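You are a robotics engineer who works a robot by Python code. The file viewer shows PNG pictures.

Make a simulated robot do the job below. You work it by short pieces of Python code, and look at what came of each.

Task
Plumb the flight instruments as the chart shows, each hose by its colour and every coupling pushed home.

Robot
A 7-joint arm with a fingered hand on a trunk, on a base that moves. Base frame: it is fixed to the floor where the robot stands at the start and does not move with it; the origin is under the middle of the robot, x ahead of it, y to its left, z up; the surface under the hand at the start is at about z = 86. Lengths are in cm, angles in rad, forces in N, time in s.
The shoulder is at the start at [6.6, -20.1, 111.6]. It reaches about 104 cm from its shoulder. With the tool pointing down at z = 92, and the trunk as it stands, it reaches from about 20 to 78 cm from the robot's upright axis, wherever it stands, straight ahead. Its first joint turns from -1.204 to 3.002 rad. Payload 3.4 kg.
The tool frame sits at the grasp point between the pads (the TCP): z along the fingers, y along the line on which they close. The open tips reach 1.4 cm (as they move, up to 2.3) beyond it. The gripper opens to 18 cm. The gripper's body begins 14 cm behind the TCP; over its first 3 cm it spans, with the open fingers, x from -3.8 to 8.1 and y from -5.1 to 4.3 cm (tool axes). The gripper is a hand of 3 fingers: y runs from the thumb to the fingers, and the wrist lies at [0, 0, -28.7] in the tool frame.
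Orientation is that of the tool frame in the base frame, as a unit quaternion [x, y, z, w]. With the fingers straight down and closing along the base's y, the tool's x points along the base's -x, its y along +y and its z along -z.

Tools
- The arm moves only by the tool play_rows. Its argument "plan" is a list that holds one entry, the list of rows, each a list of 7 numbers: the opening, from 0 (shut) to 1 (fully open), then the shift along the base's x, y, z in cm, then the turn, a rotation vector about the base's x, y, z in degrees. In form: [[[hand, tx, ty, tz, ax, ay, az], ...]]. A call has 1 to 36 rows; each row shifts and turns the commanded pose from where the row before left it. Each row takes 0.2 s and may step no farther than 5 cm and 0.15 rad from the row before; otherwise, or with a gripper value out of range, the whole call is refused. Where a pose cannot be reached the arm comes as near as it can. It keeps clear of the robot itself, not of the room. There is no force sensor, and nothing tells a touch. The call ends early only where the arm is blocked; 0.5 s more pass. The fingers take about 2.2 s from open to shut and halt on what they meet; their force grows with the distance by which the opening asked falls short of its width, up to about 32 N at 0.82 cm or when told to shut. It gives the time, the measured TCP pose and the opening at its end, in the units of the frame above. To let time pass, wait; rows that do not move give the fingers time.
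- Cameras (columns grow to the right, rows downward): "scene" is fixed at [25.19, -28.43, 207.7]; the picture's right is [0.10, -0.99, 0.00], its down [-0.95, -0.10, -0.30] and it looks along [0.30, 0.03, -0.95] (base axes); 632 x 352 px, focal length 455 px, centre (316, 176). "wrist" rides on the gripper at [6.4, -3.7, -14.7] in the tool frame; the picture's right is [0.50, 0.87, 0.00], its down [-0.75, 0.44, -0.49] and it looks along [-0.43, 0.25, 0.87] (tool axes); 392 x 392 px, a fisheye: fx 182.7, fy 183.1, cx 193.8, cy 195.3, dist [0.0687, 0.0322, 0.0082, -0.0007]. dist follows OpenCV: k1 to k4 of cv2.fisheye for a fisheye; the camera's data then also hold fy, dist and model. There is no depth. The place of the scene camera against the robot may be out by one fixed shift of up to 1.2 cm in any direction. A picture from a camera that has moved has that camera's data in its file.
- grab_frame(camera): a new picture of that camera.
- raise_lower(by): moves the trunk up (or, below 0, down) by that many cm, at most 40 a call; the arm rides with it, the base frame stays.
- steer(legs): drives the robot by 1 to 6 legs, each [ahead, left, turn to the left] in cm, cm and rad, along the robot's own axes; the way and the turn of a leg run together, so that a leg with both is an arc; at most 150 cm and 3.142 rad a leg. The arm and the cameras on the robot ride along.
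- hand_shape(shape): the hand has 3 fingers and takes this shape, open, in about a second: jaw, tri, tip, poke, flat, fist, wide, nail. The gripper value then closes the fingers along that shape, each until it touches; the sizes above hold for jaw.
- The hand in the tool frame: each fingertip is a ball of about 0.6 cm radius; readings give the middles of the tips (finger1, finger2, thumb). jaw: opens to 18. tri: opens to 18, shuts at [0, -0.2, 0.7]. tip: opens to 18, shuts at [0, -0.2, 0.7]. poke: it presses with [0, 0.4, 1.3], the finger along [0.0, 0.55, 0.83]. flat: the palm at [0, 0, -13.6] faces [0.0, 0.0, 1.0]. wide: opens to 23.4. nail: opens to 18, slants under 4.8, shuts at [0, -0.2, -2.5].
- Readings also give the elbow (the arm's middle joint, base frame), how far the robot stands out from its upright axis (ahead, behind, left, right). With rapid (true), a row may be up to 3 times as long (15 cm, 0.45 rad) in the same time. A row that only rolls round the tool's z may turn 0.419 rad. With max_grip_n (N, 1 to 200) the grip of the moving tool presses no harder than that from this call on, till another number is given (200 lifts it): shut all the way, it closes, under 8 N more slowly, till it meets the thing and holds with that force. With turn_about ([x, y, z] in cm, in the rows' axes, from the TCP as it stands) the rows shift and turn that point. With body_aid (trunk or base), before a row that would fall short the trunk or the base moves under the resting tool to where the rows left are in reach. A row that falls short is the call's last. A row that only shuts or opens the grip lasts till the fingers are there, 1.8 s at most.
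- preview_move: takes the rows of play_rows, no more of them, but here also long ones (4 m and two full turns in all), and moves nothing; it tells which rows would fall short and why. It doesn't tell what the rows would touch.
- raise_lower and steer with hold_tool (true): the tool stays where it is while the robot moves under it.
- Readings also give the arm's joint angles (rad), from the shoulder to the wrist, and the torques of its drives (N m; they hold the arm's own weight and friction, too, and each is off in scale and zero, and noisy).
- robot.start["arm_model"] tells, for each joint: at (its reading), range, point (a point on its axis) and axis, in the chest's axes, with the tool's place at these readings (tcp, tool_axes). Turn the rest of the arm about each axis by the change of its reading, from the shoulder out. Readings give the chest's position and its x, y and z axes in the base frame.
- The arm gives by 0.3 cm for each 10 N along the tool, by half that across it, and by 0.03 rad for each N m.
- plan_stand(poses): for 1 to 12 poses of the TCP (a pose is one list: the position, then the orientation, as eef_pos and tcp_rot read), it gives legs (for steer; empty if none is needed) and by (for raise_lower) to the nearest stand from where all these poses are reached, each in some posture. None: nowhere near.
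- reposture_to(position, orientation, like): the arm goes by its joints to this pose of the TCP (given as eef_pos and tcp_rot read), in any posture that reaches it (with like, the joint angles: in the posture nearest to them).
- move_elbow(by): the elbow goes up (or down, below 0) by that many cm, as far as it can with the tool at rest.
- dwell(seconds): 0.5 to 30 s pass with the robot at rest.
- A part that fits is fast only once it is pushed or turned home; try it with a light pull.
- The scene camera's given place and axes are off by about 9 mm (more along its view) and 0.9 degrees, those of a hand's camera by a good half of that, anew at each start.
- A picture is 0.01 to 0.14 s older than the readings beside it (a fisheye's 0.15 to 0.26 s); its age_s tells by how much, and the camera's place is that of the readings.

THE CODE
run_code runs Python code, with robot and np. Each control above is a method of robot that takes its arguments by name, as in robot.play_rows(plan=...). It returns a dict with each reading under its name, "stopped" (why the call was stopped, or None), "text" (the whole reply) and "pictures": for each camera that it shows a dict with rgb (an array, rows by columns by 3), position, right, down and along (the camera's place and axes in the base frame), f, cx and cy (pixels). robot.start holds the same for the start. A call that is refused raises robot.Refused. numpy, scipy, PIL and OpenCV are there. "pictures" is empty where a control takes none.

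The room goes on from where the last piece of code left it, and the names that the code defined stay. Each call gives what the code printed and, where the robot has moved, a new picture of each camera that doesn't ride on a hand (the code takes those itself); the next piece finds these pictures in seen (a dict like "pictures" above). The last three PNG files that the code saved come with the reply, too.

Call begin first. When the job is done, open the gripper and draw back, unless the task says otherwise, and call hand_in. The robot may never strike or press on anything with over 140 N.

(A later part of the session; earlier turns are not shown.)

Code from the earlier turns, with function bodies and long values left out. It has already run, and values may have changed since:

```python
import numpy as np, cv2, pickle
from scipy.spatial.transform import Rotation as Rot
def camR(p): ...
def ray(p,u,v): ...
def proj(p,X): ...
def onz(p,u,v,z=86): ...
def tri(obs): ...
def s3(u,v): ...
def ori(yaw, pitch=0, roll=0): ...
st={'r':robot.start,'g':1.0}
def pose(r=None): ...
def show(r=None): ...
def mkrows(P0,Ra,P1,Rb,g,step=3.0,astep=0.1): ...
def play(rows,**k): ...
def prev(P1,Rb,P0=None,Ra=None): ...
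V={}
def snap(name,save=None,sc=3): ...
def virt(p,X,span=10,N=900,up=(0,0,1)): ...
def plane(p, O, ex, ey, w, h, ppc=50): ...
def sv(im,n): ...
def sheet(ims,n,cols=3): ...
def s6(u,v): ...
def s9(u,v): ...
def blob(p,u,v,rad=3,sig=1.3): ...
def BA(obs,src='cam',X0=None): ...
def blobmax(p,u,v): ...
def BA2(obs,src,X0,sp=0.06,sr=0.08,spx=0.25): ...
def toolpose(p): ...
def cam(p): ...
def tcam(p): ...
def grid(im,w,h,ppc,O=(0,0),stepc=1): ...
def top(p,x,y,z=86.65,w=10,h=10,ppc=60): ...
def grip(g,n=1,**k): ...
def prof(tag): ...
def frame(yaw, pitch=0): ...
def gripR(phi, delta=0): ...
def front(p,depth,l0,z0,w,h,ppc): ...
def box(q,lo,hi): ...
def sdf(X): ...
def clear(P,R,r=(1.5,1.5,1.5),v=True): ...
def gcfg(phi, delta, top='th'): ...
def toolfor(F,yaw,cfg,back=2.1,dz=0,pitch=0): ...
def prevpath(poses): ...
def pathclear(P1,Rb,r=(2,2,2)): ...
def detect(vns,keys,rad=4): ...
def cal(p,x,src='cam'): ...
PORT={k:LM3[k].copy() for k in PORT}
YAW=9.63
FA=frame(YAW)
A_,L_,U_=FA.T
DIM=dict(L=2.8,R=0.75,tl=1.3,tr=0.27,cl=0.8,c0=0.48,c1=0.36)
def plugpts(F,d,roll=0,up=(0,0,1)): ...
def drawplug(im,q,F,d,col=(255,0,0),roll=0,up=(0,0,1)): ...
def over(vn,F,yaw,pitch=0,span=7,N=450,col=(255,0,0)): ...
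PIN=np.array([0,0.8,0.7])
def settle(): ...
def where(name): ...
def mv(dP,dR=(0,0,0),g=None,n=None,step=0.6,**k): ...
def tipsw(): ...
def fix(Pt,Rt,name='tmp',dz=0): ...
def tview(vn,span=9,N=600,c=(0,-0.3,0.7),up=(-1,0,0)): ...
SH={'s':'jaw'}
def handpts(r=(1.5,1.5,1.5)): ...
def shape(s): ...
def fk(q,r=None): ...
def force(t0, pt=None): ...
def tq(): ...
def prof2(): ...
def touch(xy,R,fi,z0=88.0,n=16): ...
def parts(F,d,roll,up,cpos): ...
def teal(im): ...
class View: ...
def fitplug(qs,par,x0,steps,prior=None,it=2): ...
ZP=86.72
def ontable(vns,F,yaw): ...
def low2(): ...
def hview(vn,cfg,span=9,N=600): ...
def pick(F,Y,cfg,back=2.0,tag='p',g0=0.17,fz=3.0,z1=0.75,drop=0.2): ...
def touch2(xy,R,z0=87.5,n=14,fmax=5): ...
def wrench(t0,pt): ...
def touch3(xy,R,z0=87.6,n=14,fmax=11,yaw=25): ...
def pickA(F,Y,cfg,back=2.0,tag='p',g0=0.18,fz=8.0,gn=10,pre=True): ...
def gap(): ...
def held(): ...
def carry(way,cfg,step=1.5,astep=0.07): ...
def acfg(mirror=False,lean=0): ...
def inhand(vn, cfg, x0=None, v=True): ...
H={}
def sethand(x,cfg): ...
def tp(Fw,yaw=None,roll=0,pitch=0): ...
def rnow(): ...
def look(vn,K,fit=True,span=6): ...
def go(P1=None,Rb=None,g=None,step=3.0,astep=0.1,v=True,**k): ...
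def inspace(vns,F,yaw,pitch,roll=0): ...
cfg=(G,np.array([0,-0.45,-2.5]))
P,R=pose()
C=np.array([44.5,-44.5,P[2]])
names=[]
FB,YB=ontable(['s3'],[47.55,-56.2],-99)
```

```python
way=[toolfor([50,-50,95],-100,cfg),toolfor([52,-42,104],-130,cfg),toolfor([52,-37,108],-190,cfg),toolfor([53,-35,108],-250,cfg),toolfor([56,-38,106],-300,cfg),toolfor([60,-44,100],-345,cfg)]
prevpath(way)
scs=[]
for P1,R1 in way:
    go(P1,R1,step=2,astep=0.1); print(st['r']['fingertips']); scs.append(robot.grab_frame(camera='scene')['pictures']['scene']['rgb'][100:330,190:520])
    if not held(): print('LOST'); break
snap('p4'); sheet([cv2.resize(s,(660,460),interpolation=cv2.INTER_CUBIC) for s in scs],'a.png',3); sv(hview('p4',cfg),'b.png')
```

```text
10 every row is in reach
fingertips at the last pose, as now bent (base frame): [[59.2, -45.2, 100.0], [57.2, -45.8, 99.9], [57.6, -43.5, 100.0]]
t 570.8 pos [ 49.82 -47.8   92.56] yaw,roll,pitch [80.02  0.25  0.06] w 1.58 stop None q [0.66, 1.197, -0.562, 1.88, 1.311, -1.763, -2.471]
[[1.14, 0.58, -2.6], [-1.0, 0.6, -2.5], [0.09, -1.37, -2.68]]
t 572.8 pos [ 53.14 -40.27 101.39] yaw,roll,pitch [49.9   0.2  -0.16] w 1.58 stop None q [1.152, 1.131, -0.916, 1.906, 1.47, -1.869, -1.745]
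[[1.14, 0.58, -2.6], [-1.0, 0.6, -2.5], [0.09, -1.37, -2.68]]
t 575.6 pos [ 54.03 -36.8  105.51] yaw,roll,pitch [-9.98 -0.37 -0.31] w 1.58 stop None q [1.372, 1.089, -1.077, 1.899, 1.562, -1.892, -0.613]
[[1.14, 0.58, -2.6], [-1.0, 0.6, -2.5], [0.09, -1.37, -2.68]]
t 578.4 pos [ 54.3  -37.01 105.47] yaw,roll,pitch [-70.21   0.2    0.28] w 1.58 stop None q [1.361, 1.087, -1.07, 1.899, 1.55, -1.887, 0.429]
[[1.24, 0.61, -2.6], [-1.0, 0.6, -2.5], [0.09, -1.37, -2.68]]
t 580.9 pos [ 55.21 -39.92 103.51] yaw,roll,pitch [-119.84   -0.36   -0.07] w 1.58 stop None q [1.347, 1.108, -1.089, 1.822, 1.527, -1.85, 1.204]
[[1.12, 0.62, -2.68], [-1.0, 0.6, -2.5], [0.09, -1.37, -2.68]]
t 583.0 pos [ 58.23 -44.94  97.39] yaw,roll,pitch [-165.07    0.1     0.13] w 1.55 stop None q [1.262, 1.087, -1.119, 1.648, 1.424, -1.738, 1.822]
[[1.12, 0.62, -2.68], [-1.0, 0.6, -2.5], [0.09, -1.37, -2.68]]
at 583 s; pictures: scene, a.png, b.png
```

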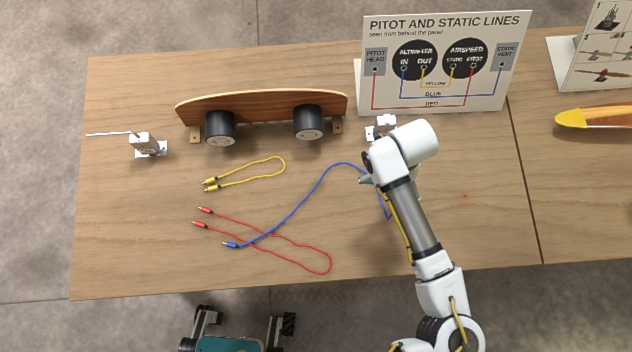

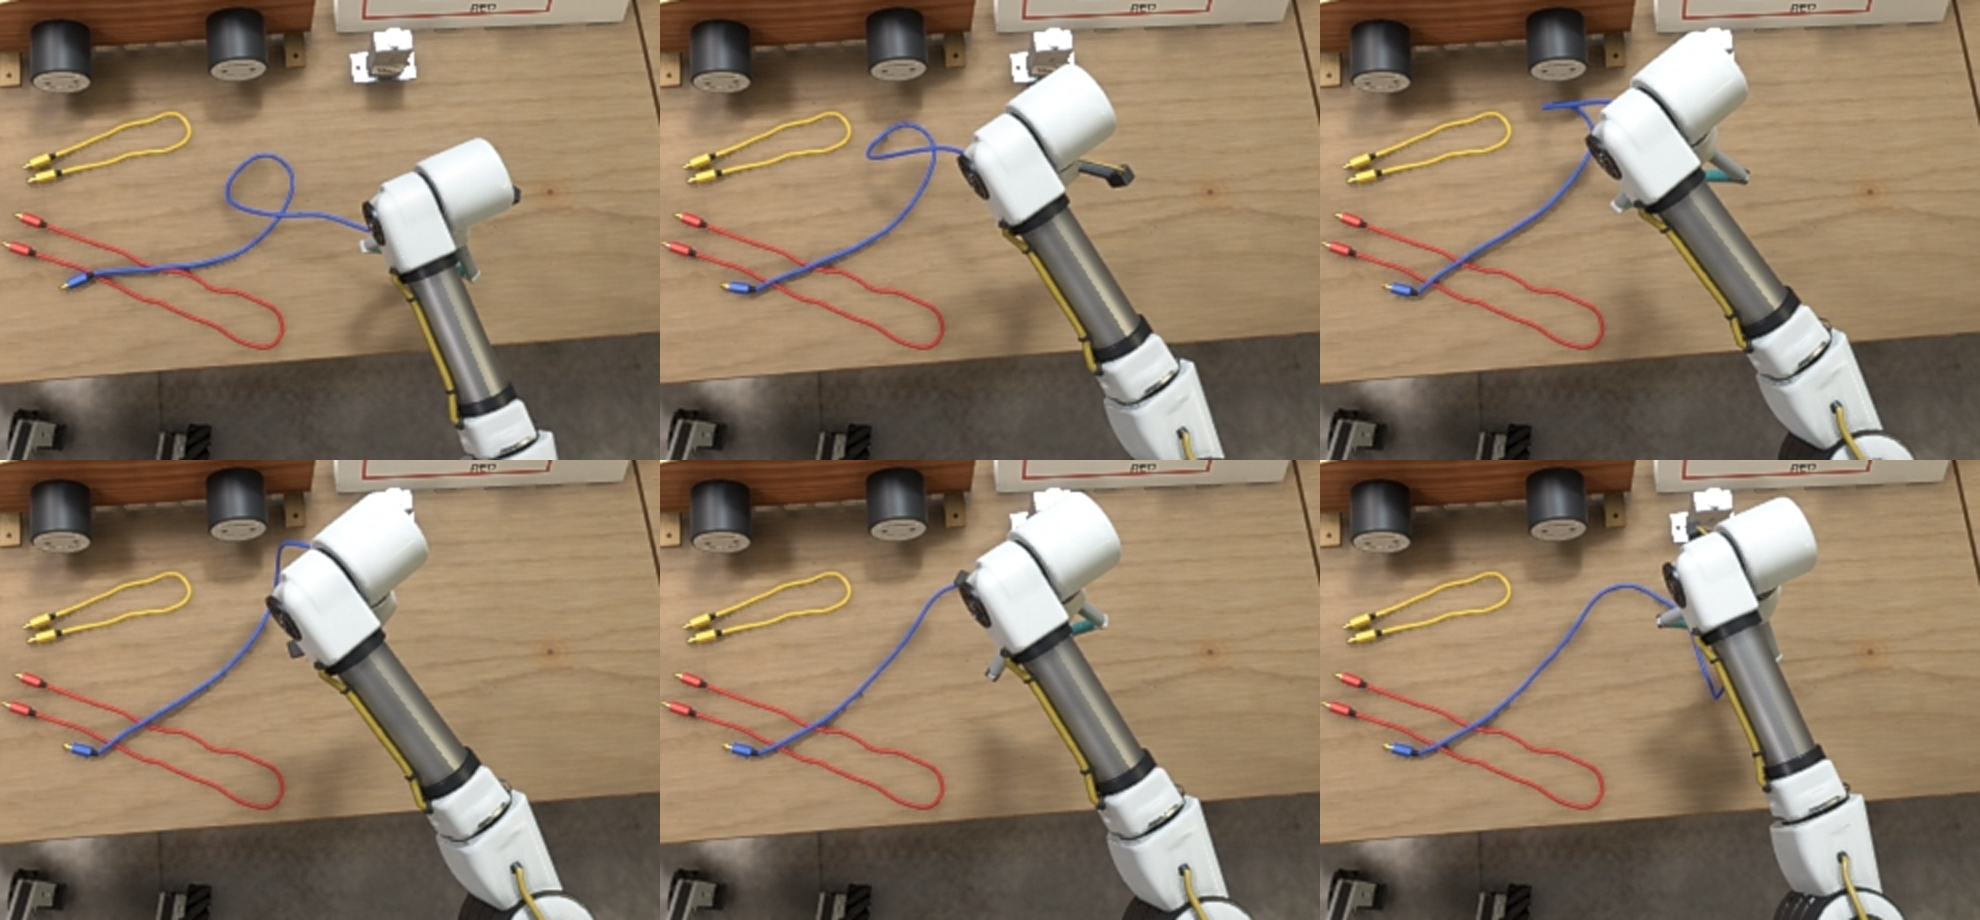

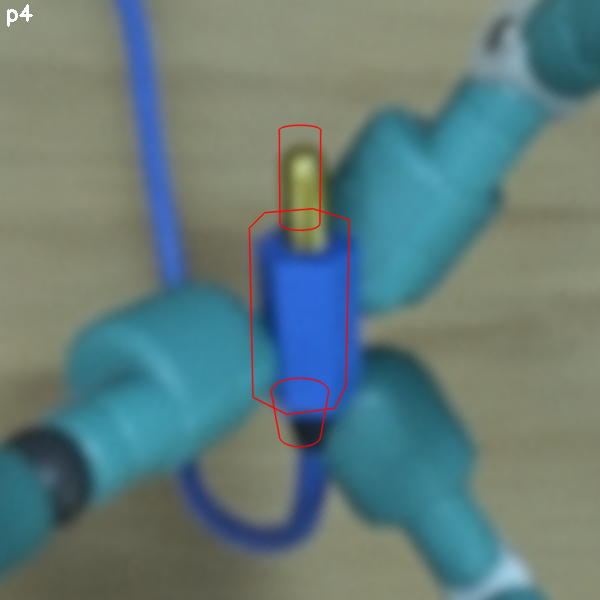

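```python
way=[toolfor([58,-54,96],-365,cfg),toolfor([60,-56,89.5],-370,cfg),toolfor([61,-56.2,87.2],-370,cfg)]
prevpath(way)
for P1,R1 in way:
    go(P1,R1,step=1.5,astep=0.1); print(st['r']['fingertips'])
    if not held(): print('LOST'); break
t0=tq()
for i in range(5):
    mv([0,0,-0.15]); f=force(t0)
    if f[2]>1.5: break
print(f,tipsw()[:,2]); grip(0.19,2); grip(0.26,1); mv([0,0,6],step=1.5)
go([56,-50,97],ori(-90,0)); go([57,-55,92],ori(-10,0)); settle(); snap('b8')
sheet([top(V['b8'],59,-55,86.72,14,14,60)],'a.png',1)
```

```text
3 every row is in reach
fingertips at the last pose, as now bent (base frame): [[59.8, -57.0, 87.4], [57.7, -56.7, 87.3], [59.0, -54.9, 87.4]]
t 585.0 pos [ 55.83 -54.37  93.66] yaw,roll,pitch [175.3    0.23   0.11] w 1.49 stop None q [1.183, 1.19, -1.122, 1.534, 1.412, -1.63, 1.958]
[[0.88, 0.77, -2.65], [-0.91, 0.72, -2.46], [0.09, -1.37, -2.68]]
t 586.6 pos [ 57.72 -56.07  86.86] yaw,roll,pitch [169.79  -0.09   0.24] w 1.5 stop None q [1.108, 1.107, -1.138, 1.356, 1.361, -1.517, 1.96]
[[0.88, 0.77, -2.65], [-0.91, 0.72, -2.46], [0.09, -1.37, -2.68]]
t 587.4 pos [ 58.78 -56.2   84.69] yaw,roll,pitch [169.67  -0.26  -0.32] w 1.5 stop None q [1.089, 1.07, -1.141, 1.295, 1.346, -1.477, 1.934]
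[[0.88, 0.77, -2.65], [-0.91, 0.72, -2.46], [0.09, -1.37, -2.68]]
[-0.314  0.17   1.134] [86.811 86.768 86.85 ]
g 0.19 w 3.07 tips [[1.58, 0.89, -2.61], [-1.69, 0.95, -2.56], [0.02, -2.03, -2.77]]
g 0.26 w 4.77 tips [[2.62, 1.49, -2.56], [-2.82, 1.61, -2.47], [-0.03, -3.06, -2.49]]
t 598.5 pos [ 56.02 -50.14  97.18] yaw,roll,pitch [-90.     0.32   0.16] w 4.71 stop None q [1.276, 1.19, -1.166, 1.641, 1.452, -1.681, 0.419]
t 602.0 pos [ 57.05 -54.91  92.06] yaw,roll,pitch [-10.1   -0.24  -0.09] w 4.71 stop None q [1.237, 1.168, -1.223, 1.468, 1.421, -1.574, -1.119]
at 603 s; pictures: scene, a.png
```

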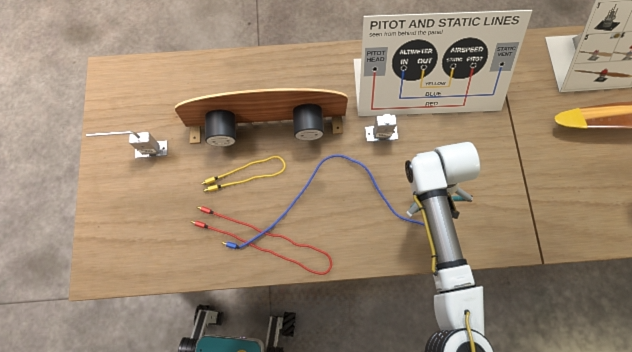

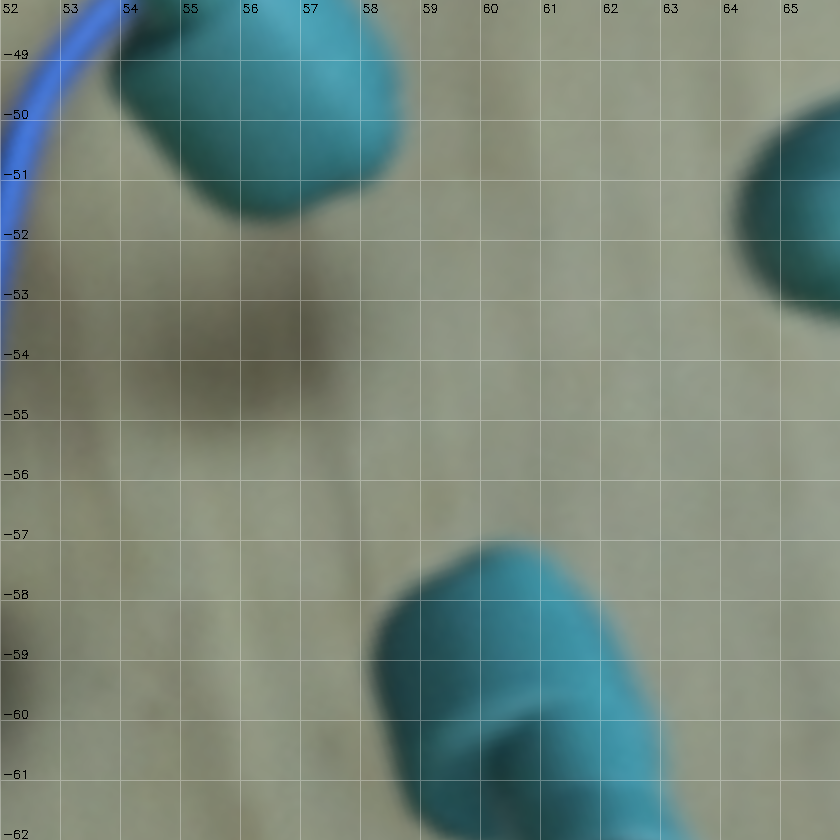

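```python
sv(cv2.resize(V['b8']['rgb'],(1176,1176),interpolation=cv2.INTER_CUBIC),'a.png')
sheet([top(V['b8'],52,-58,86.72,24,24,35)],'b.png',1)
```

```text
at 603 s; pictures: a.png, b.png
```

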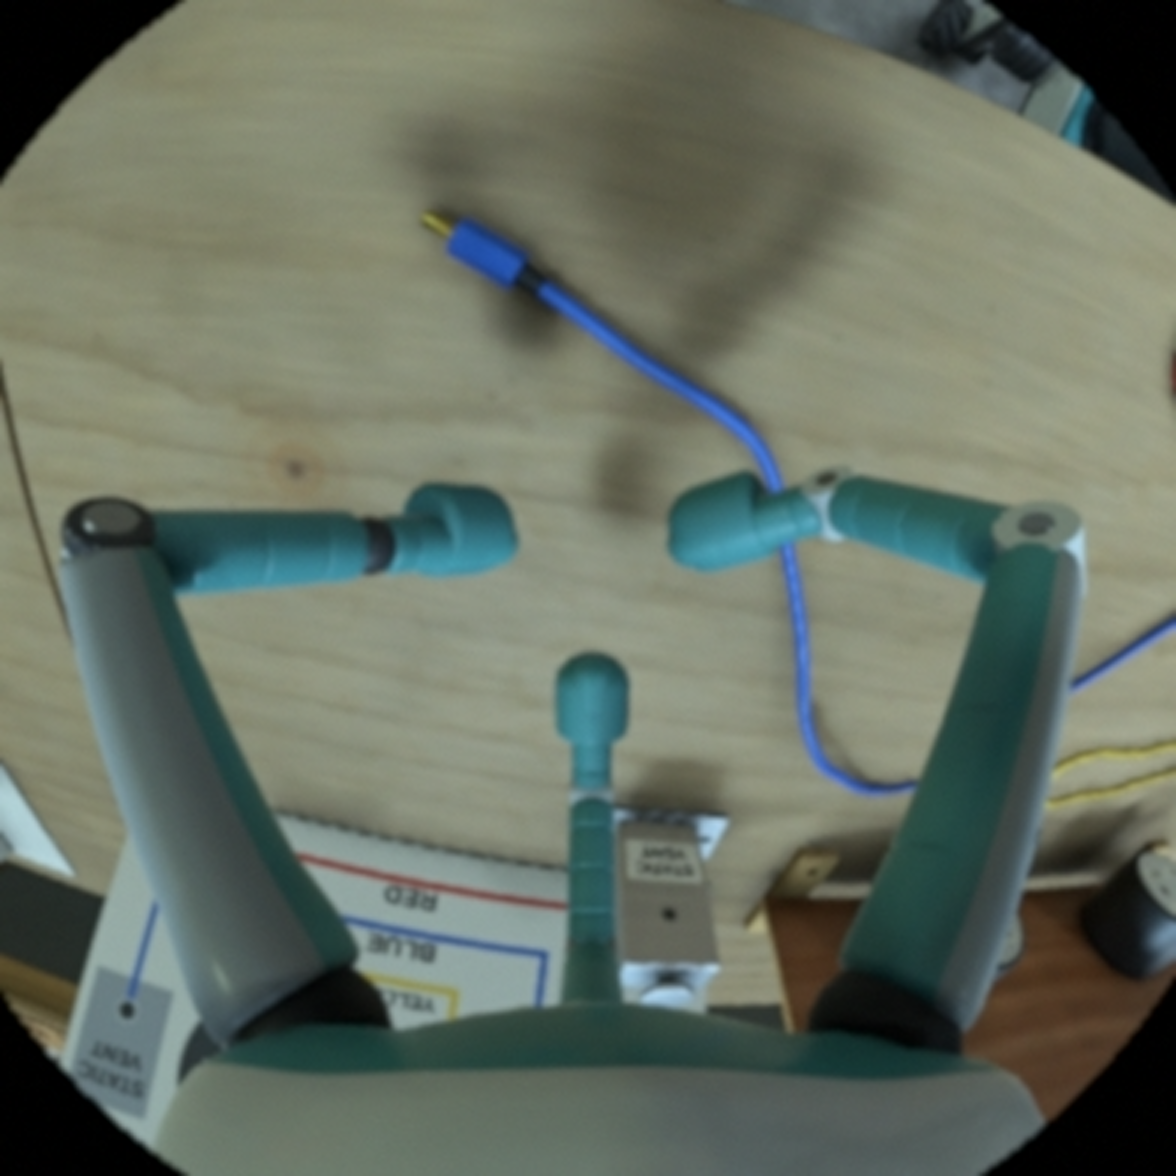

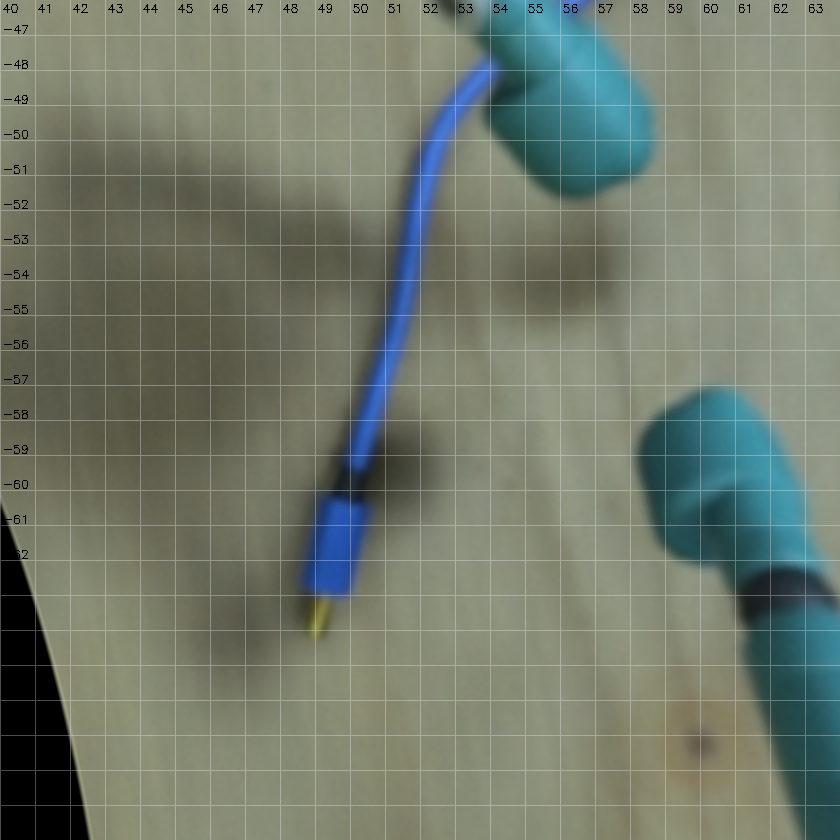

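```python
FB,YB=ontable(['b8'],[49.3,-62.9],-103)
cfg=acfg()
def handpts(r=None):
    tips=np.array(st['r']['fingertips']) if r is None or np.ndim(r)==1 else np.array(r)
    pts=[];nm=[]
    for i,(az,n) in enumerate(zip((30,150,270),('f1','f2','th'))):
        e=np.array([np.cos(np.radians(az)),np.sin(np.radians(az)),0]); tn=np.array([-e[1],e[0],0])
        T=tips[i] if r is None or np.ndim(r)==2 else e*r[i]+[0,0,PIN[2]]; ri=T@e
        Kn=e*(5.2+0.5*ri)+[0,0,-6.9] if SH['s']=='jaw' else e*(7.6+0.45*ri)+[0,0,-8.2]
        B=e*3.3+[0,0,-13.8]; ax=(T-Kn)/np.linalg.norm(T-Kn); bk=np.cross(tn,ax); bk*=np.sign(bk@e)
        for t in np.linspace(0,1,18): pts.append([*(T*(1-t)+Kn*t),.6+.15*t]); nm.append(n+('tip' if t<.3 else ''))
        for t in np.linspace(0,1,8): pts.append([*(Kn*(1-t)+B*t),.8]); nm.append(n)
        for s_ in (-1,1): pts.append([*(T-1.35*ax+0.5*bk+s_*1.2*tn),.15]); nm.append(n+'tip')
    pts+=[[0,0,-17,5],[0,0,-23,5],[0,0,-28.7,8],[6.4,-3.7,-16,2.5]]; nm+=['palm','neck','wrist','cam']
    return np.array(pts),np.array(nm)
T0=np.array([[0.75,0.62,-2.65],[-0.75,0.6,-2.65],[0,-1.45,-2.58]])
def ins_pose(K,gap,roll,yawx,leanx,Fx=None):
    # hand turned about the pinch by yawx (left) and leanx (back) against the plug; the pinch stays on the port's axis
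    Rw=frame(YAW)@Rot.from_euler('x',-roll,degrees=True).as_matrix(); Fx=H['x'][0] if Fx is None else Fx
    pin=H['F']-H['G'][:,0]*Fx
    R=Rw@Rot.from_rotvec([0,-leanx,yawx],degrees=True).as_matrix()@H['G'].T
    return PORT[K]-A_*(gap+Fx)-R@pin,R
sethand(np.array([2.05,-0.25,0.3,-0.8,0,2.5]),cfg)
for roll in (0,20,40,55):
    for yx,lx in ((0,0),(6,6),(0,20),(0,30),(10,20),(15,15),(20,0),(20,10),(0,40)):
        gs=[g for g in np.arange(0,2,0.05) if min(c[0] for c in clear(*ins_pose('VENT',g,roll,yx,lx),T0,False) if c[2]=='vent')>0]
        print(roll,(yx,lx),'min gap',round(gs[0],2),end=' | ')
    print()
```

```text
plug [ 49.296 -62.859] -103.6374937963592 355.0373574611053
0 (0, 0) min gap 1.45 | 0 (6, 6) min gap 0.6 | 0 (0, 20) min gap 0.5 | 0 (0, 30) min gap 0.05 | 0 (10, 20) min gap 0.1 | 0 (15, 15) min gap 0.05 | 0 (20, 0) min gap 0.3 | 0 (20, 10) min gap 0.2 | 0 (0, 40) min gap 0.0 | 
20 (0, 0) min gap 0.85 | 20 (6, 6) min gap 0.35 | 20 (0, 20) min gap 0.3 | 20 (0, 30) min gap 0.05 | 20 (10, 20) min gap 0.1 | 20 (15, 15) min gap 0.05 | 20 (20, 0) min gap 0.7 | 20 (20, 10) min gap 0.2 | 20 (0, 40) min gap 0.0 | 
40 (0, 0) min gap 0.8 | 40 (6, 6) min gap 0.35 | 40 (0, 20) min gap 0.3 | 40 (0, 30) min gap 0.05 | 40 (10, 20) min gap 0.1 | 40 (15, 15) min gap 0.05 | 40 (20, 0) min gap 0.8 | 40 (20, 10) min gap 0.3 | 40 (0, 40) min gap 0.0 | 
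55 (0, 0) min gap 0.95 | 55 (6, 6) min gap 0.35 | 55 (0, 20) min gap 0.3 | 55 (0, 30) min gap 0.05 | 55 (10, 20) min gap 0.1 | 55 (15, 15) min gap 0.05 | 55 (20, 0) min gap 0.75 | 55 (20, 10) min gap 0.2 | 55 (0, 40) min gap 0.0 |
at 603 s; pictures: none, as the robot has not moved
```

```python
def pickN(F,Y,cfg,back=1.85,tag='p',g0=0.19,fz=4.0,hold=8,refit=True):
    Pg,Rg=toolfor(F,Y,cfg,back=back)
    c=[x for x in clear(Pg,Rg,(2.3,2.3,2.3),False) if x[2]!='table'][:3]; print(c); assert c[0][0]>0.3
    go(Pg+[0,0,3],Rg,g=g0,v=False); grip(g0,1,max_grip_n=5)
    fix(Pg+[0,0,3],Rg,dz=-1.4); settle(); P,R=where(tag+'0')
    if refit:
        F2,Y2=ontable([tag+'0'],F,Y); print('shift',F2-F,Y2-Y)
        if np.linalg.norm(F2-F)>0.6 or abs(Y2-Y)>8: sv(over(tag+'0',F2,Y2,span=10,N=700),'a.png'); raise RuntimeError('plug moved')
        F=(F+F2*2)/3; Y=(Y+Y2*2)/3; Pg,Rg=toolfor(F,Y,cfg,back=back)
    mv(Pg+[0,0,0.35]-P,Rot.from_matrix(Rg@R.T).as_rotvec(degrees=True)); t0=tq(); Fr=frame(Y)
    for i in range(8):
        mv([0,0,-0.15]); f=force(t0)
        if f[2]>fz: break
    print(i,f,tipsw()[:,2]); snap(tag+'1')
    if tipsw()[:,2].mean()>86.95: raise RuntimeError('tips too high')
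    for j in range(2): grip(0,1)
    print(force(t0),(tipsw()-F)@Fr); snap(tag+'2')
    mv([0,0,1.6],step=0.8); grip(0,1,max_grip_n=hold); snap(tag+'3')
    sheet([hview(tag+k,cfg) for k in '123'],'a.png',3)
go([52,-58,95],ori(-60,0),g=0.19,v=False)
pickN(FB,YB,cfg)
x,F,d,im=inhand('p3',cfg,np.array([1.95,-0.2,0.25,-0.6,0,2.0])); sethand(x,cfg); sv(im,'b.png')
```

```text
[(20.33, 'f1', 'vent'), (24.5, 'palm', 'vent'), (24.68, 'f1tip', 'vent')]
g 0.19 w 3.46 tips [[1.99, 1.23, -2.53], [-1.9, 1.18, -2.55], [-0.02, -2.39, -2.46]]
fix [-0.013  0.188 -0.068] [-0.099  0.233  0.177]
plug [ 49.341 -62.841] -104.02787939222094 607.6262510592901
shift [0.044 0.018 0.   ] -0.39038559586174415
4 [-2.113  0.291  4.487] [86.708 86.743 86.629]
g 0 w 1.97 tips [[1.04, 0.68, -2.52], [-1.3, 0.81, -2.52], [-0.06, -1.69, -2.57]]
g 0 w 1.9 tips [[1.02, 0.66, -2.57], [-0.98, 0.68, -2.65], [0.05, -1.61, -2.59]]
[-0.62   0.109  2.311] [[-2.875  1.15  -0.021]
 [-0.875  1.178  0.067]
 [-1.895 -1.116 -0.008]]
g 0 w 1.57 tips [[0.9, 0.59, -2.59], [-0.96, 0.57, -2.58], [-0.01, -1.48, -2.46]]
p3 F [ 1.927 -0.159  0.177] yaw,pitch,roll [-6.65  -0.652 15.28 ] cost 495.0 mid [0.02  0.    0.022]
at 616 s; pictures: scene, a.png, b.png
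```

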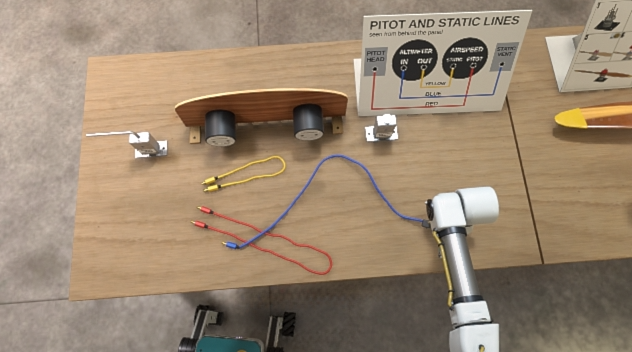

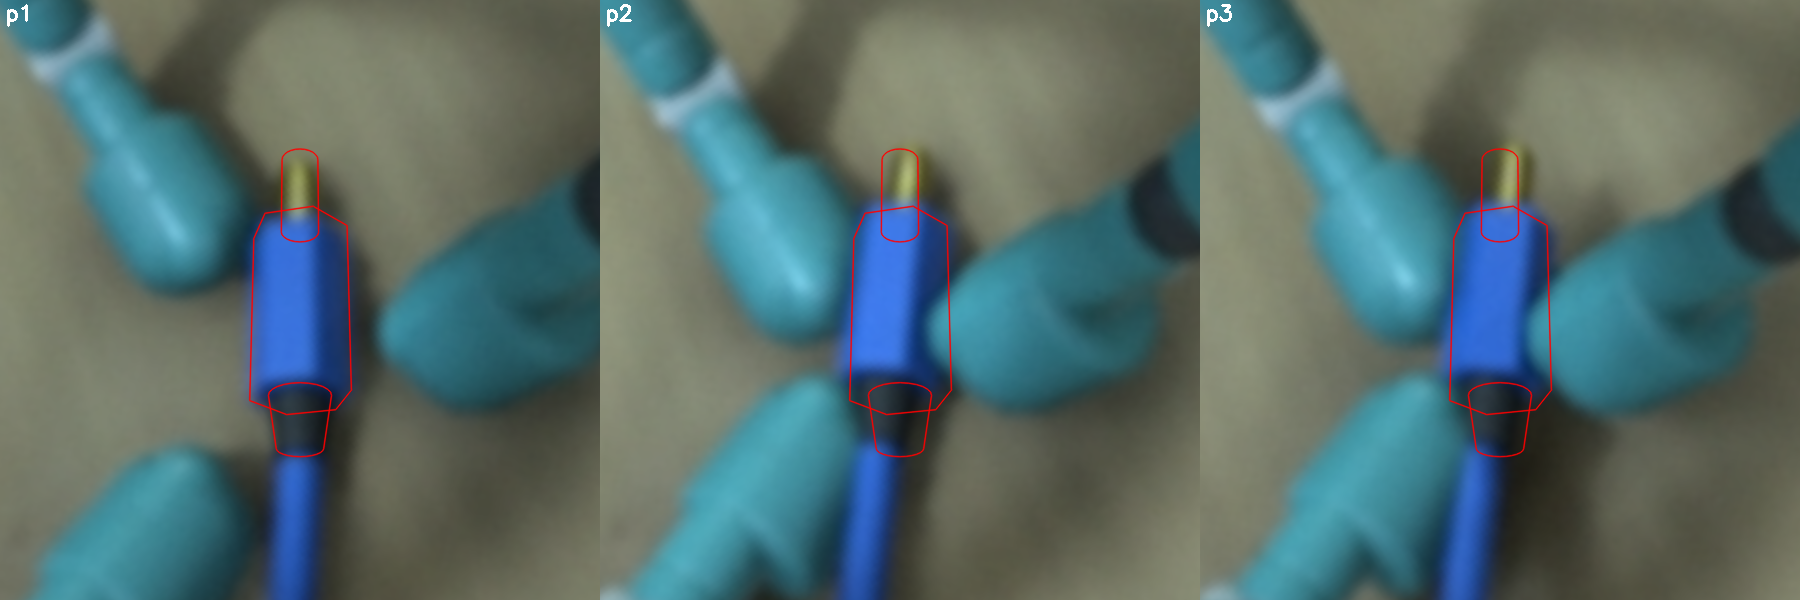

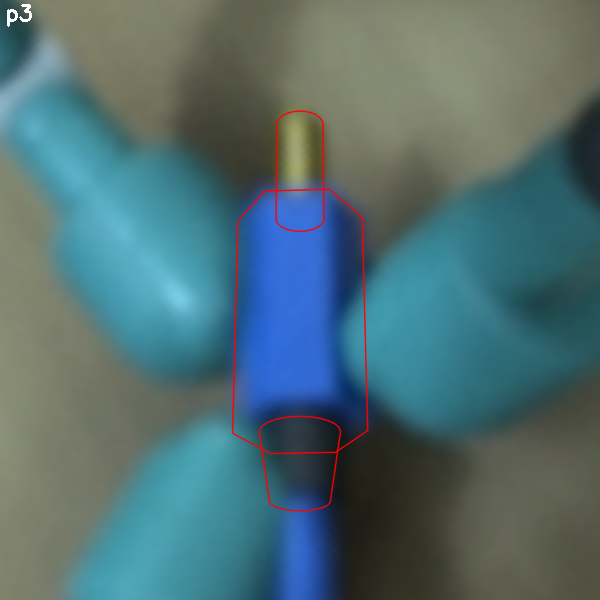

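```python
K='VENT'; ROLL=30
way=[tp([52,-61,94],-90),tp([58,-57,96],-45),tp([65,-50,95],-10,15),tp(PORT[K]-A_*3.4,YAW,ROLL)]
prevpath(way+[ins_pose(K,0,ROLL,5,30)])
def carry(way,step=1.5,astep=0.08):
    for i,(P1,R1) in enumerate(way):
        pc=pathclear(P1,R1,None)
        if pc[0][0]<0.5 and pc[0][2]!='table': raise RuntimeError('path blocked %s'%(pc,))
        r=go(P1,R1,step=step,astep=astep,v=False); print(st['r']['grip_width'],st['r']['fingertips'])
        if not held() or r['stopped']: raise RuntimeError('lost or stopped')
carry(way)
rel,dw,hole,im1=look('d1',K); sv(im1,'a.png')
```

```text
7 every row is in reach
fingertips at the last pose, as now bent (base frame): [[72.2, -43.8, 92.1], [73.5, -42.8, 92.7], [73.6, -44.9, 93.6]]
1.56 [[0.9, 0.59, -2.59], [-0.92, 0.6, -2.65], [-0.01, -1.48, -2.46]]
1.56 [[0.9, 0.59, -2.59], [-0.92, 0.6, -2.65], [-0.01, -1.48, -2.46]]
1.56 [[0.9, 0.59, -2.59], [-0.89, 0.53, -2.6], [-0.05, -1.47, -2.58]]
1.56 [[0.9, 0.59, -2.59], [-0.85, 0.6, -2.73], [-0.05, -1.47, -2.58]]
d1 F [ 2.03  -0.207  0.308] yaw,pitch,roll [-6.901  0.34  25.704] cost 710.2 mid [0.012 0.012 0.12 ]
tip rel [-1.786 -0.073  0.268] yaw,pitch [0.202 1.119] hole seen at [0.    0.087 0.03 ] w 1.56
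at 625 s; pictures: scene, a.png
```

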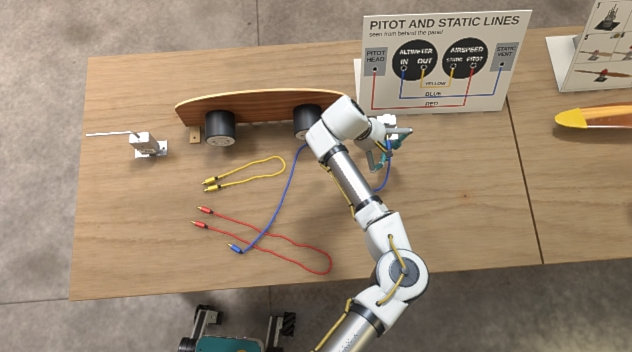

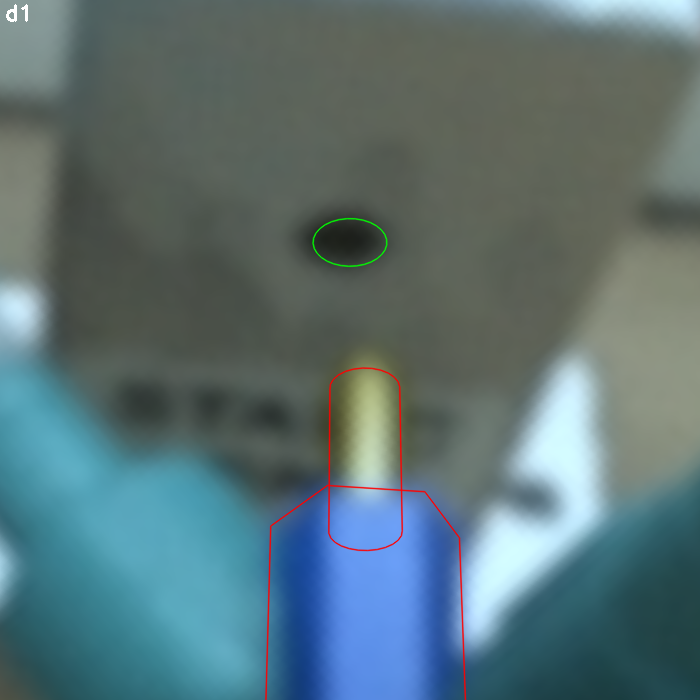

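```python
DIM['tt']=0.35
def parts(F,d,roll,up,cpos):
    e1=np.cross(up,d); e1/=np.linalg.norm(e1); e2=np.cross(d,e1); D=DIM
    def c(s,r,n=12,ph=0,e1=e1,e2=e2):
        a=np.linspace(0,2*np.pi,n,endpoint=False)+ph; return F+d*s+r*(np.cos(a)[:,None]*e1+np.sin(a)[:,None]*e2)
    a=c(0,D['R'],6,np.radians(roll)); b=c(-D['L'],D['R'],6,np.radians(roll)); mid=F-d*D['L']/2
    body=[]
    for i in range(6):
        q=np.array([a[i],a[(i+1)%6],b[(i+1)%6],b[i]]); m=q.mean(0)
        if (m-mid)@(cpos-m)>0: body.append((i,q))
    if (cpos-F)@d>0: body.append((6,a))
    if (cpos-b.mean(0))@d<0: body.append((6,b))
    v=cpos-F; v=v-d*(v@d); v/=np.linalg.norm(v); sd=np.cross(d,v); tl,tr,tt=D['tl'],D['tr'],D['tt']
    sil=np.vstack([c(0,tr),c(tl-tt,tr),c(tl-tt*.3,tr*.72),c(tl,tr*.3)])
    left=sil[(sil-F)@sd>=-1e-6]; left=np.vstack([left,F+v*tr,F+d*tl,F+d*(tl-tt)-v*tr,F+d*(tl-tt)+v*tr])
    strip=np.array([F+v*tr*.9+sd*tr*.42,F+v*tr*.9-sd*tr*.42,F+d*(tl-tt*.8)+v*tr*.9-sd*tr*.42,F+d*(tl-tt*.8)+v*tr*.9+sd*tr*.42])
    tip=[(7,sil),(10,left),(11,strip)]
    col=[(8,np.vstack([c(-D['L'],D['c0']),c(-D['L']-D['cl'],D['c1'])]))]; hose=[(9,np.vstack([c(-D['L']-D['cl'],.3),c(-D['L']-D['cl']-.9,.3)]))]
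    return tip+body+col+hose if (cpos-mid)@d<0 else hose+col+body+tip
sets=[('touch',[55.55,3.4],108),('touch',[57.5,4.4],116),('b0',[32.93,16.55],134),('b1',[29.8,13.37],136),('b8',[49.3,-62.86],-103.7),('b2',[29.8,13.37],136)]
D0=dict(DIM); keys=['L','R','tl','tr','cl','c0','tt']; out=[]
for vn,F,Y in sets:
    def par(x):
        for k,v in zip(keys,x[3:]): DIM[k]=v
        return np.array([x[0],x[1],ZP]),frame(x[2]*10)[:,0],0,np.array([0,0,1.])
    x,c=fitplug([cam(V[vn])],par,[*F,Y/10]+[D0[k] for k in keys],[.1,.1,.2,.1,.05,.1,.04,.08,.04,.1],lambda x:((x[-1]-.35)/.1)**2,it=3)
    print(vn,x[:3],x[3:],round(c)); out.append(x[3:]); DIM.update(D0)
print(keys,np.median(out,0))
```

```text
touch [55.501  3.412 10.806] [2.692 0.73  1.436 0.297 0.942 0.596 0.136] 559
touch [57.434  4.435 11.775] [2.666 0.732 1.416 0.312 0.954 0.538 0.087] 711
b0 [33.068 16.373 13.491] [2.655 0.738 1.418 0.333 0.972 0.445 0.321] 237
b1 [29.842 13.295 13.542] [2.663 0.78  1.458 0.37  0.951 0.429 0.293] 392
b8 [ 49.298 -62.84  -10.389] [2.682 0.75  1.426 0.311 0.93  0.566 0.145] 279
b2 [29.846 13.264 13.611] [2.698 0.738 1.438 0.307 0.874 0.463 0.324] 658
['L', 'R', 'tl', 'tr', 'cl', 'c0', 'tt'] [2.674 0.738 1.431 0.312 0.946 0.5   0.219]
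at 625 s; pictures: none, as the robot has not moved
```

```python
DIM.update(L=2.68,R=0.745,tl=1.43,tr=0.3,cl=0.93,c0=0.5,tt=0.28)
rel,dw,hole,im1=look('d1',K)
def align(vn,K,dist,roll,yx,lx,hole=None):
    # put the tip's end at dist before the hole, the plug skewed by (yx,lx)
    Rw=frame(YAW)@Rot.from_euler('x',-roll,degrees=True).as_matrix()@Rot.from_rotvec([0,-lx,yx],degrees=True).as_matrix(); R1=Rw@H['G'].T
    T=PORT[K]-A_*dist+(FA@hole*0.7 if hole is not None and np.abs(hole).max()<0.3 else 0)
    P1=T-R1@(H['F']+H['G'][:,0]*DIM['tl']); P,R=toolpose(V[vn]); dR=Rot.from_matrix(R1@R.T).as_rotvec(degrees=True)
    print('move',FA.T@(P1-P),dR); mv(P1-P,dR)
align('d1',K,0.9,ROLL,4,4,hole)
rel,dw,hole,im2=look('d2',K)
sheet([im1,im2],'a.png',2)
```

```text
d1 F [ 2.054 -0.235  0.349] yaw,pitch,roll [-8.288  4.303 24.688] cost 568.5 mid [0.012 0.012 0.12 ]
tip rel [-1.732 -0.062  0.419] yaw,pitch [0.967 5.245] hole seen at [-0.     0.048  0.023] w 1.56
move [ 0.748 -0.197 -0.163] [-0.939  3.667  4.491]
d2 F [ 2.06  -0.306  0.329] yaw,pitch,roll [-9.293  3.799 23.52 ] cost 570.7 mid [0.012 0.012 0.12 ]
tip rel [-0.854 -0.102  0.043] yaw,pitch [4.597 1.405] hole seen at [-0.     0.042  0.046] w 1.57
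at 627 s; pictures: scene, a.png
```

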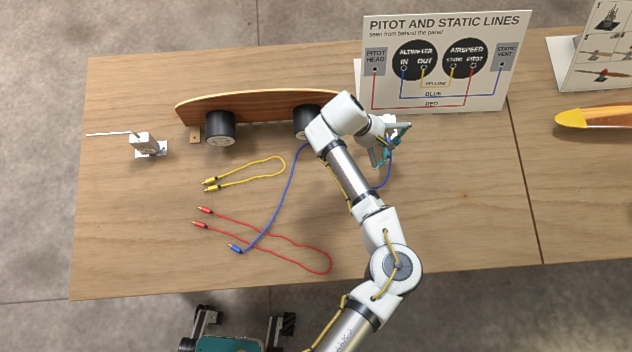

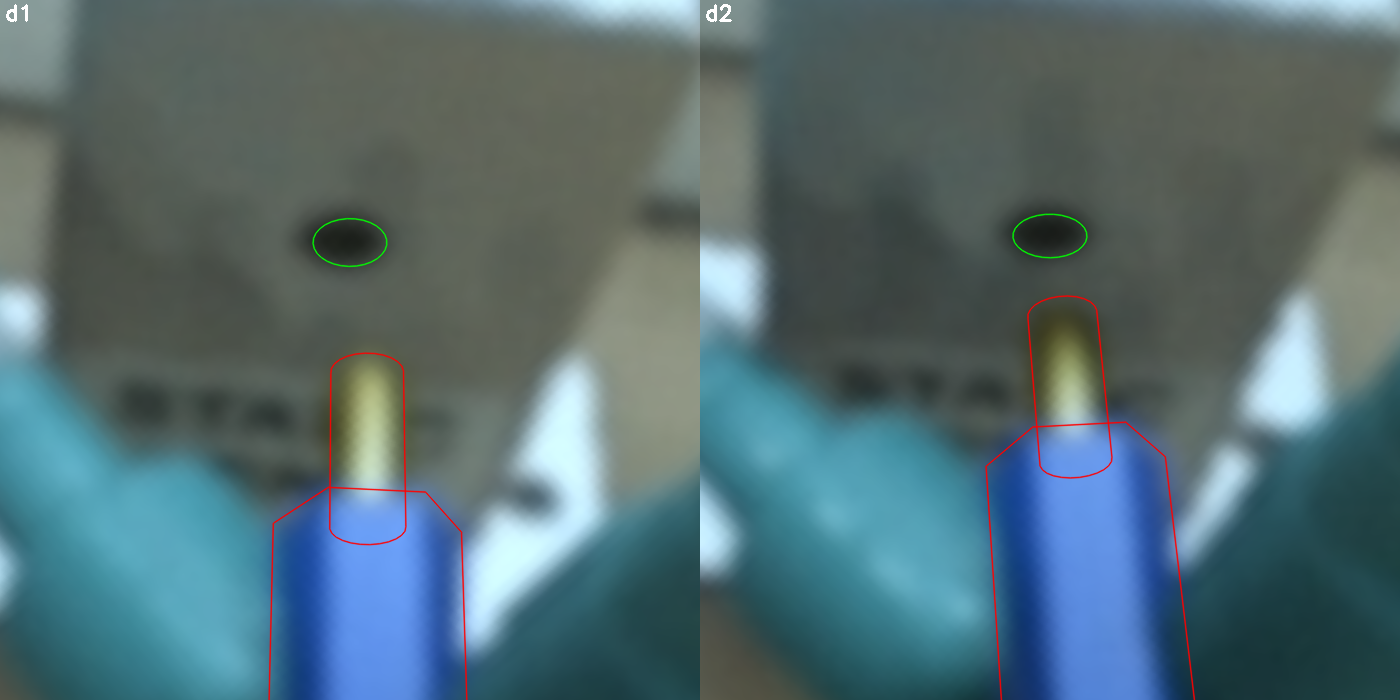

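```python
def pview(vn,K,span=5,N=400):
    q=cam(V[vn]); vq=virt(q,PORT[K]-A_*1.0,span,N,up=A_); im=vq['rgb']
    a=np.linspace(0,2*np.pi,30); cv2.polylines(im,[np.int32(16*proj(vq,PORT[K]+0.33*(np.cos(a)[:,None]*L_+np.sin(a)[:,None]*U_)))],True,(0,255,0),1,cv2.LINE_AA,4)
    cv2.putText(im,vn,(5,20),0,.7,(255,255,255),2); return im
def tipnow(K):
    P,R=pose(); return FA.T@(P+R@(H['F']+H['G'][:,0]*DIM['tl'])-PORT[K])
def advance(K,n,step=0.15,fmax=3.0,dirn=None,tag='i',t0=None):
    dirn=A_ if dirn is None else dirn; ims=[]
    for i in range(n):
        mv(dirn*step); f=FA.T@force(t0); snap('%s%d'%(tag,i)); ims.append(pview('%s%d'%(tag,i),K)); print(i,'tip',tipnow(K),'f',f,st['r']['grip_width'])
        if -f[0]>fmax or not held(): break
    sheet(ims[-8:],'a.png',4)
mv(FA@(hole-rel)*np.array([0,1,1])[[0,1,2]]*0+L_*(hole[1]-rel[1])+U_*(hole[2]-rel[2])+A_*0.35); t0=tq()
advance(K,9,t0=t0)
```

```text
0 tip [-0.365  0.043 -0.108] f [ 0.107 -0.178 -0.582] 1.57
1 tip [-0.312  0.115 -0.008] f [ 0.169 -0.145 -0.726] 1.57
2 tip [-0.194  0.034 -0.178] f [-0.031  0.142  0.299] 1.57
3 tip [ 0.036  0.083 -0.189] f [ 0.295 -0.183 -0.742] 1.57
4 tip [0.156 0.133 0.031] f [-0.309  0.37  -0.741] 1.57
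5 tip [ 0.076  0.139 -0.036] f [-0.996  0.536 -0.838] 1.57
6 tip [ 0.37   0.232 -0.109] f [-2.582  1.089 -0.106] 1.47
7 tip [ 0.493  0.118 -0.043] f [-4.316  0.453 -0.986] 1.47
at 632 s; pictures: scene, a.png
```

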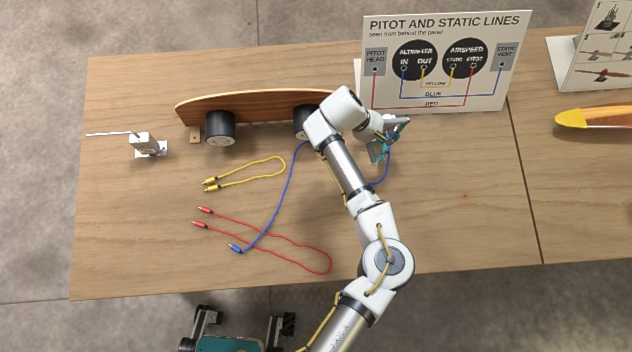

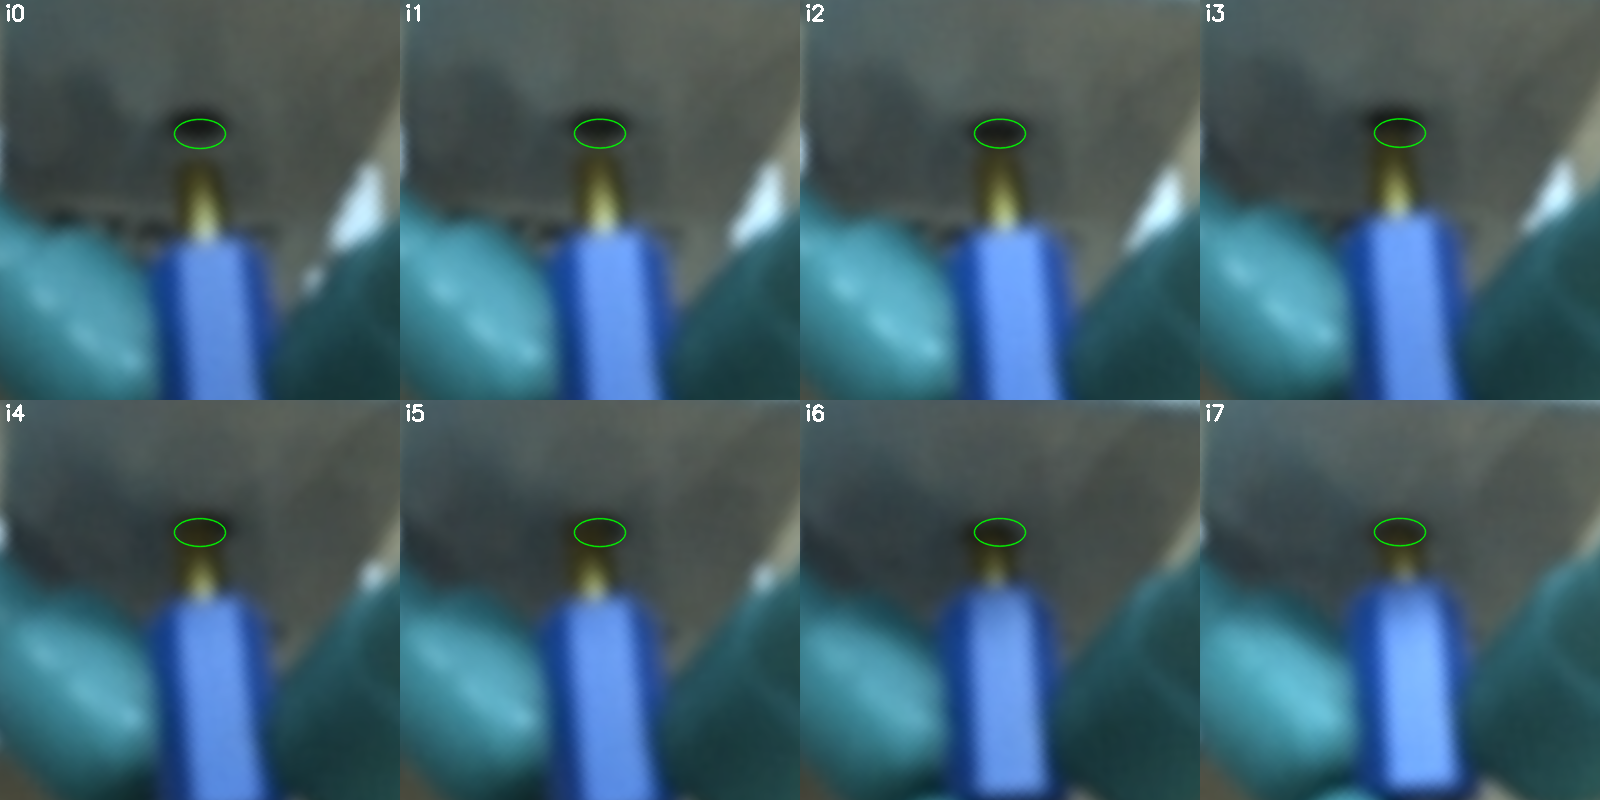

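```python
rel,dw,hole,im2=look('d3',K,span=8)
print(clear(*pose(),None,False)[:3],FA.T@force(t0),st['r']['fingertips'])
sheet([im2,pview('d3',K,8,700)],'a.png',2)
```

```text
d3 F [ 2.07  -0.281  0.087] yaw,pitch,roll [-9.692 -0.228 25.376] cost 477.4 mid [-0.005  0.01   0.138]
tip rel [ 0.456 -0.061 -0.354] yaw,pitch [ 2.529 -1.784] hole seen at [ 0.    -0.065 -0.011] w 1.47
[(0.38, 'f2', 'vent'), (0.45, 'f2tip', 'vent'), (1.12, 'thtip', 'vent')] [-4.224  0.719 -1.092] [[0.76, 0.6, -2.69], [-0.64, 0.58, -2.7], [-0.05, -1.47, -2.58]]
at 633 s; pictures: scene, a.png
```

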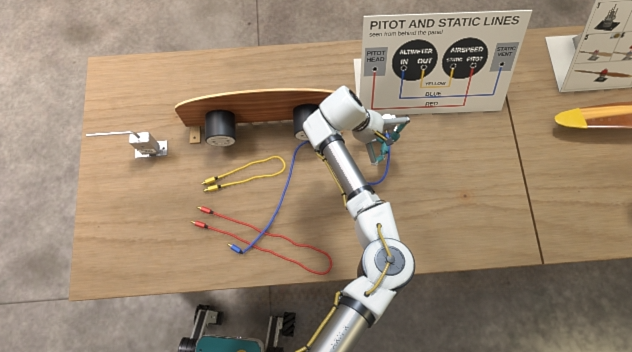

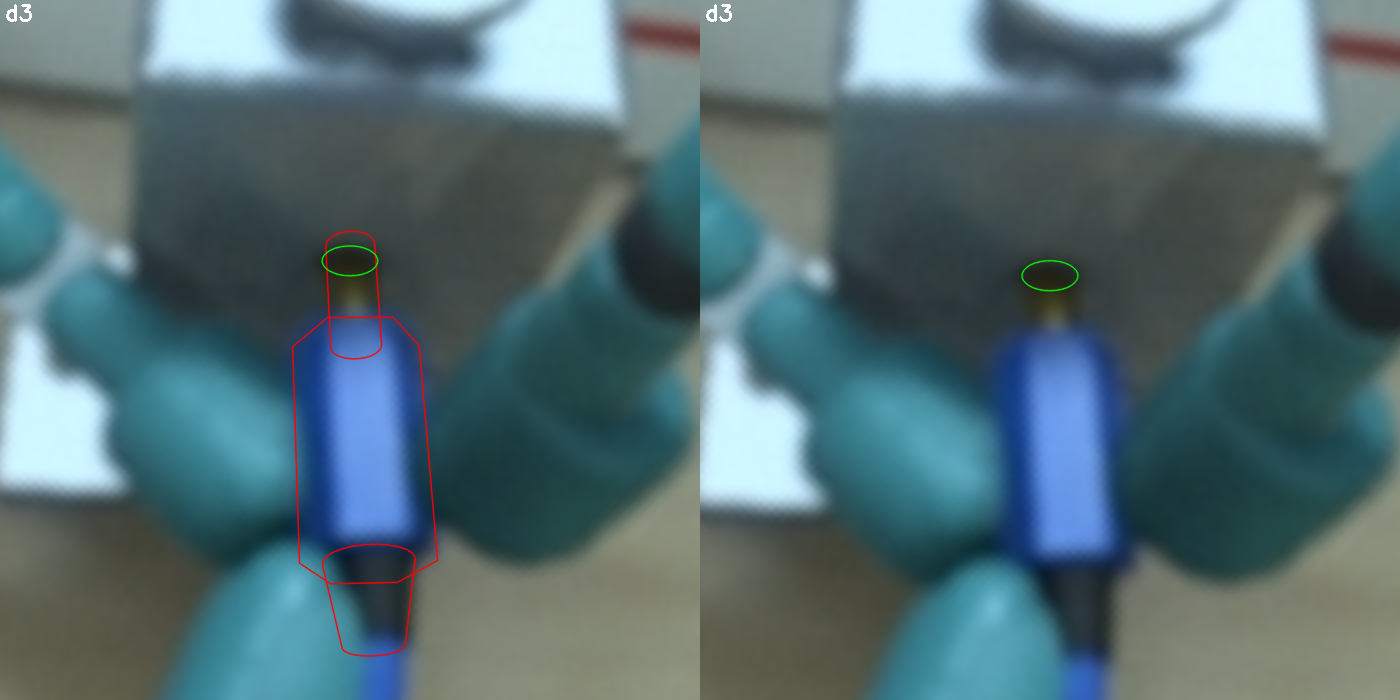

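```python
ims=[]
for i,dv in enumerate([-U_*0.12,-U_*0.12,A_*0.15,A_*0.15]):
    mv(dv); f=FA.T@force(t0); snap('i%d'%i); ims.append(pview('i%d'%i,K,6,450)); print(i,'tip',tipnow(K),'f',f,st['r']['fingertips'])
sheet(ims,'a.png',4)
```

```text
0 tip [ 0.569 -0.037 -0.538] f [-4.838  1.367  0.098] [[0.76, 0.6, -2.69], [-0.64, 0.58, -2.7], [-0.05, -1.47, -2.58]]
1 tip [ 0.579 -0.029 -0.558] f [-5.381  1.803  0.735] [[0.76, 0.6, -2.69], [-0.64, 0.58, -2.7], [-0.05, -1.47, -2.58]]
2 tip [ 0.553  0.012 -0.529] f [-6.114  1.53   0.094] [[0.76, 0.6, -2.69], [-0.64, 0.58, -2.7], [-0.05, -1.47, -2.58]]
3 tip [ 0.584  0.017 -0.539] f [-7.87   2.017  0.446] [[0.76, 0.6, -2.69], [-0.64, 0.58, -2.7], [-0.05, -1.47, -2.58]]
at 635 s; pictures: scene, a.png
```

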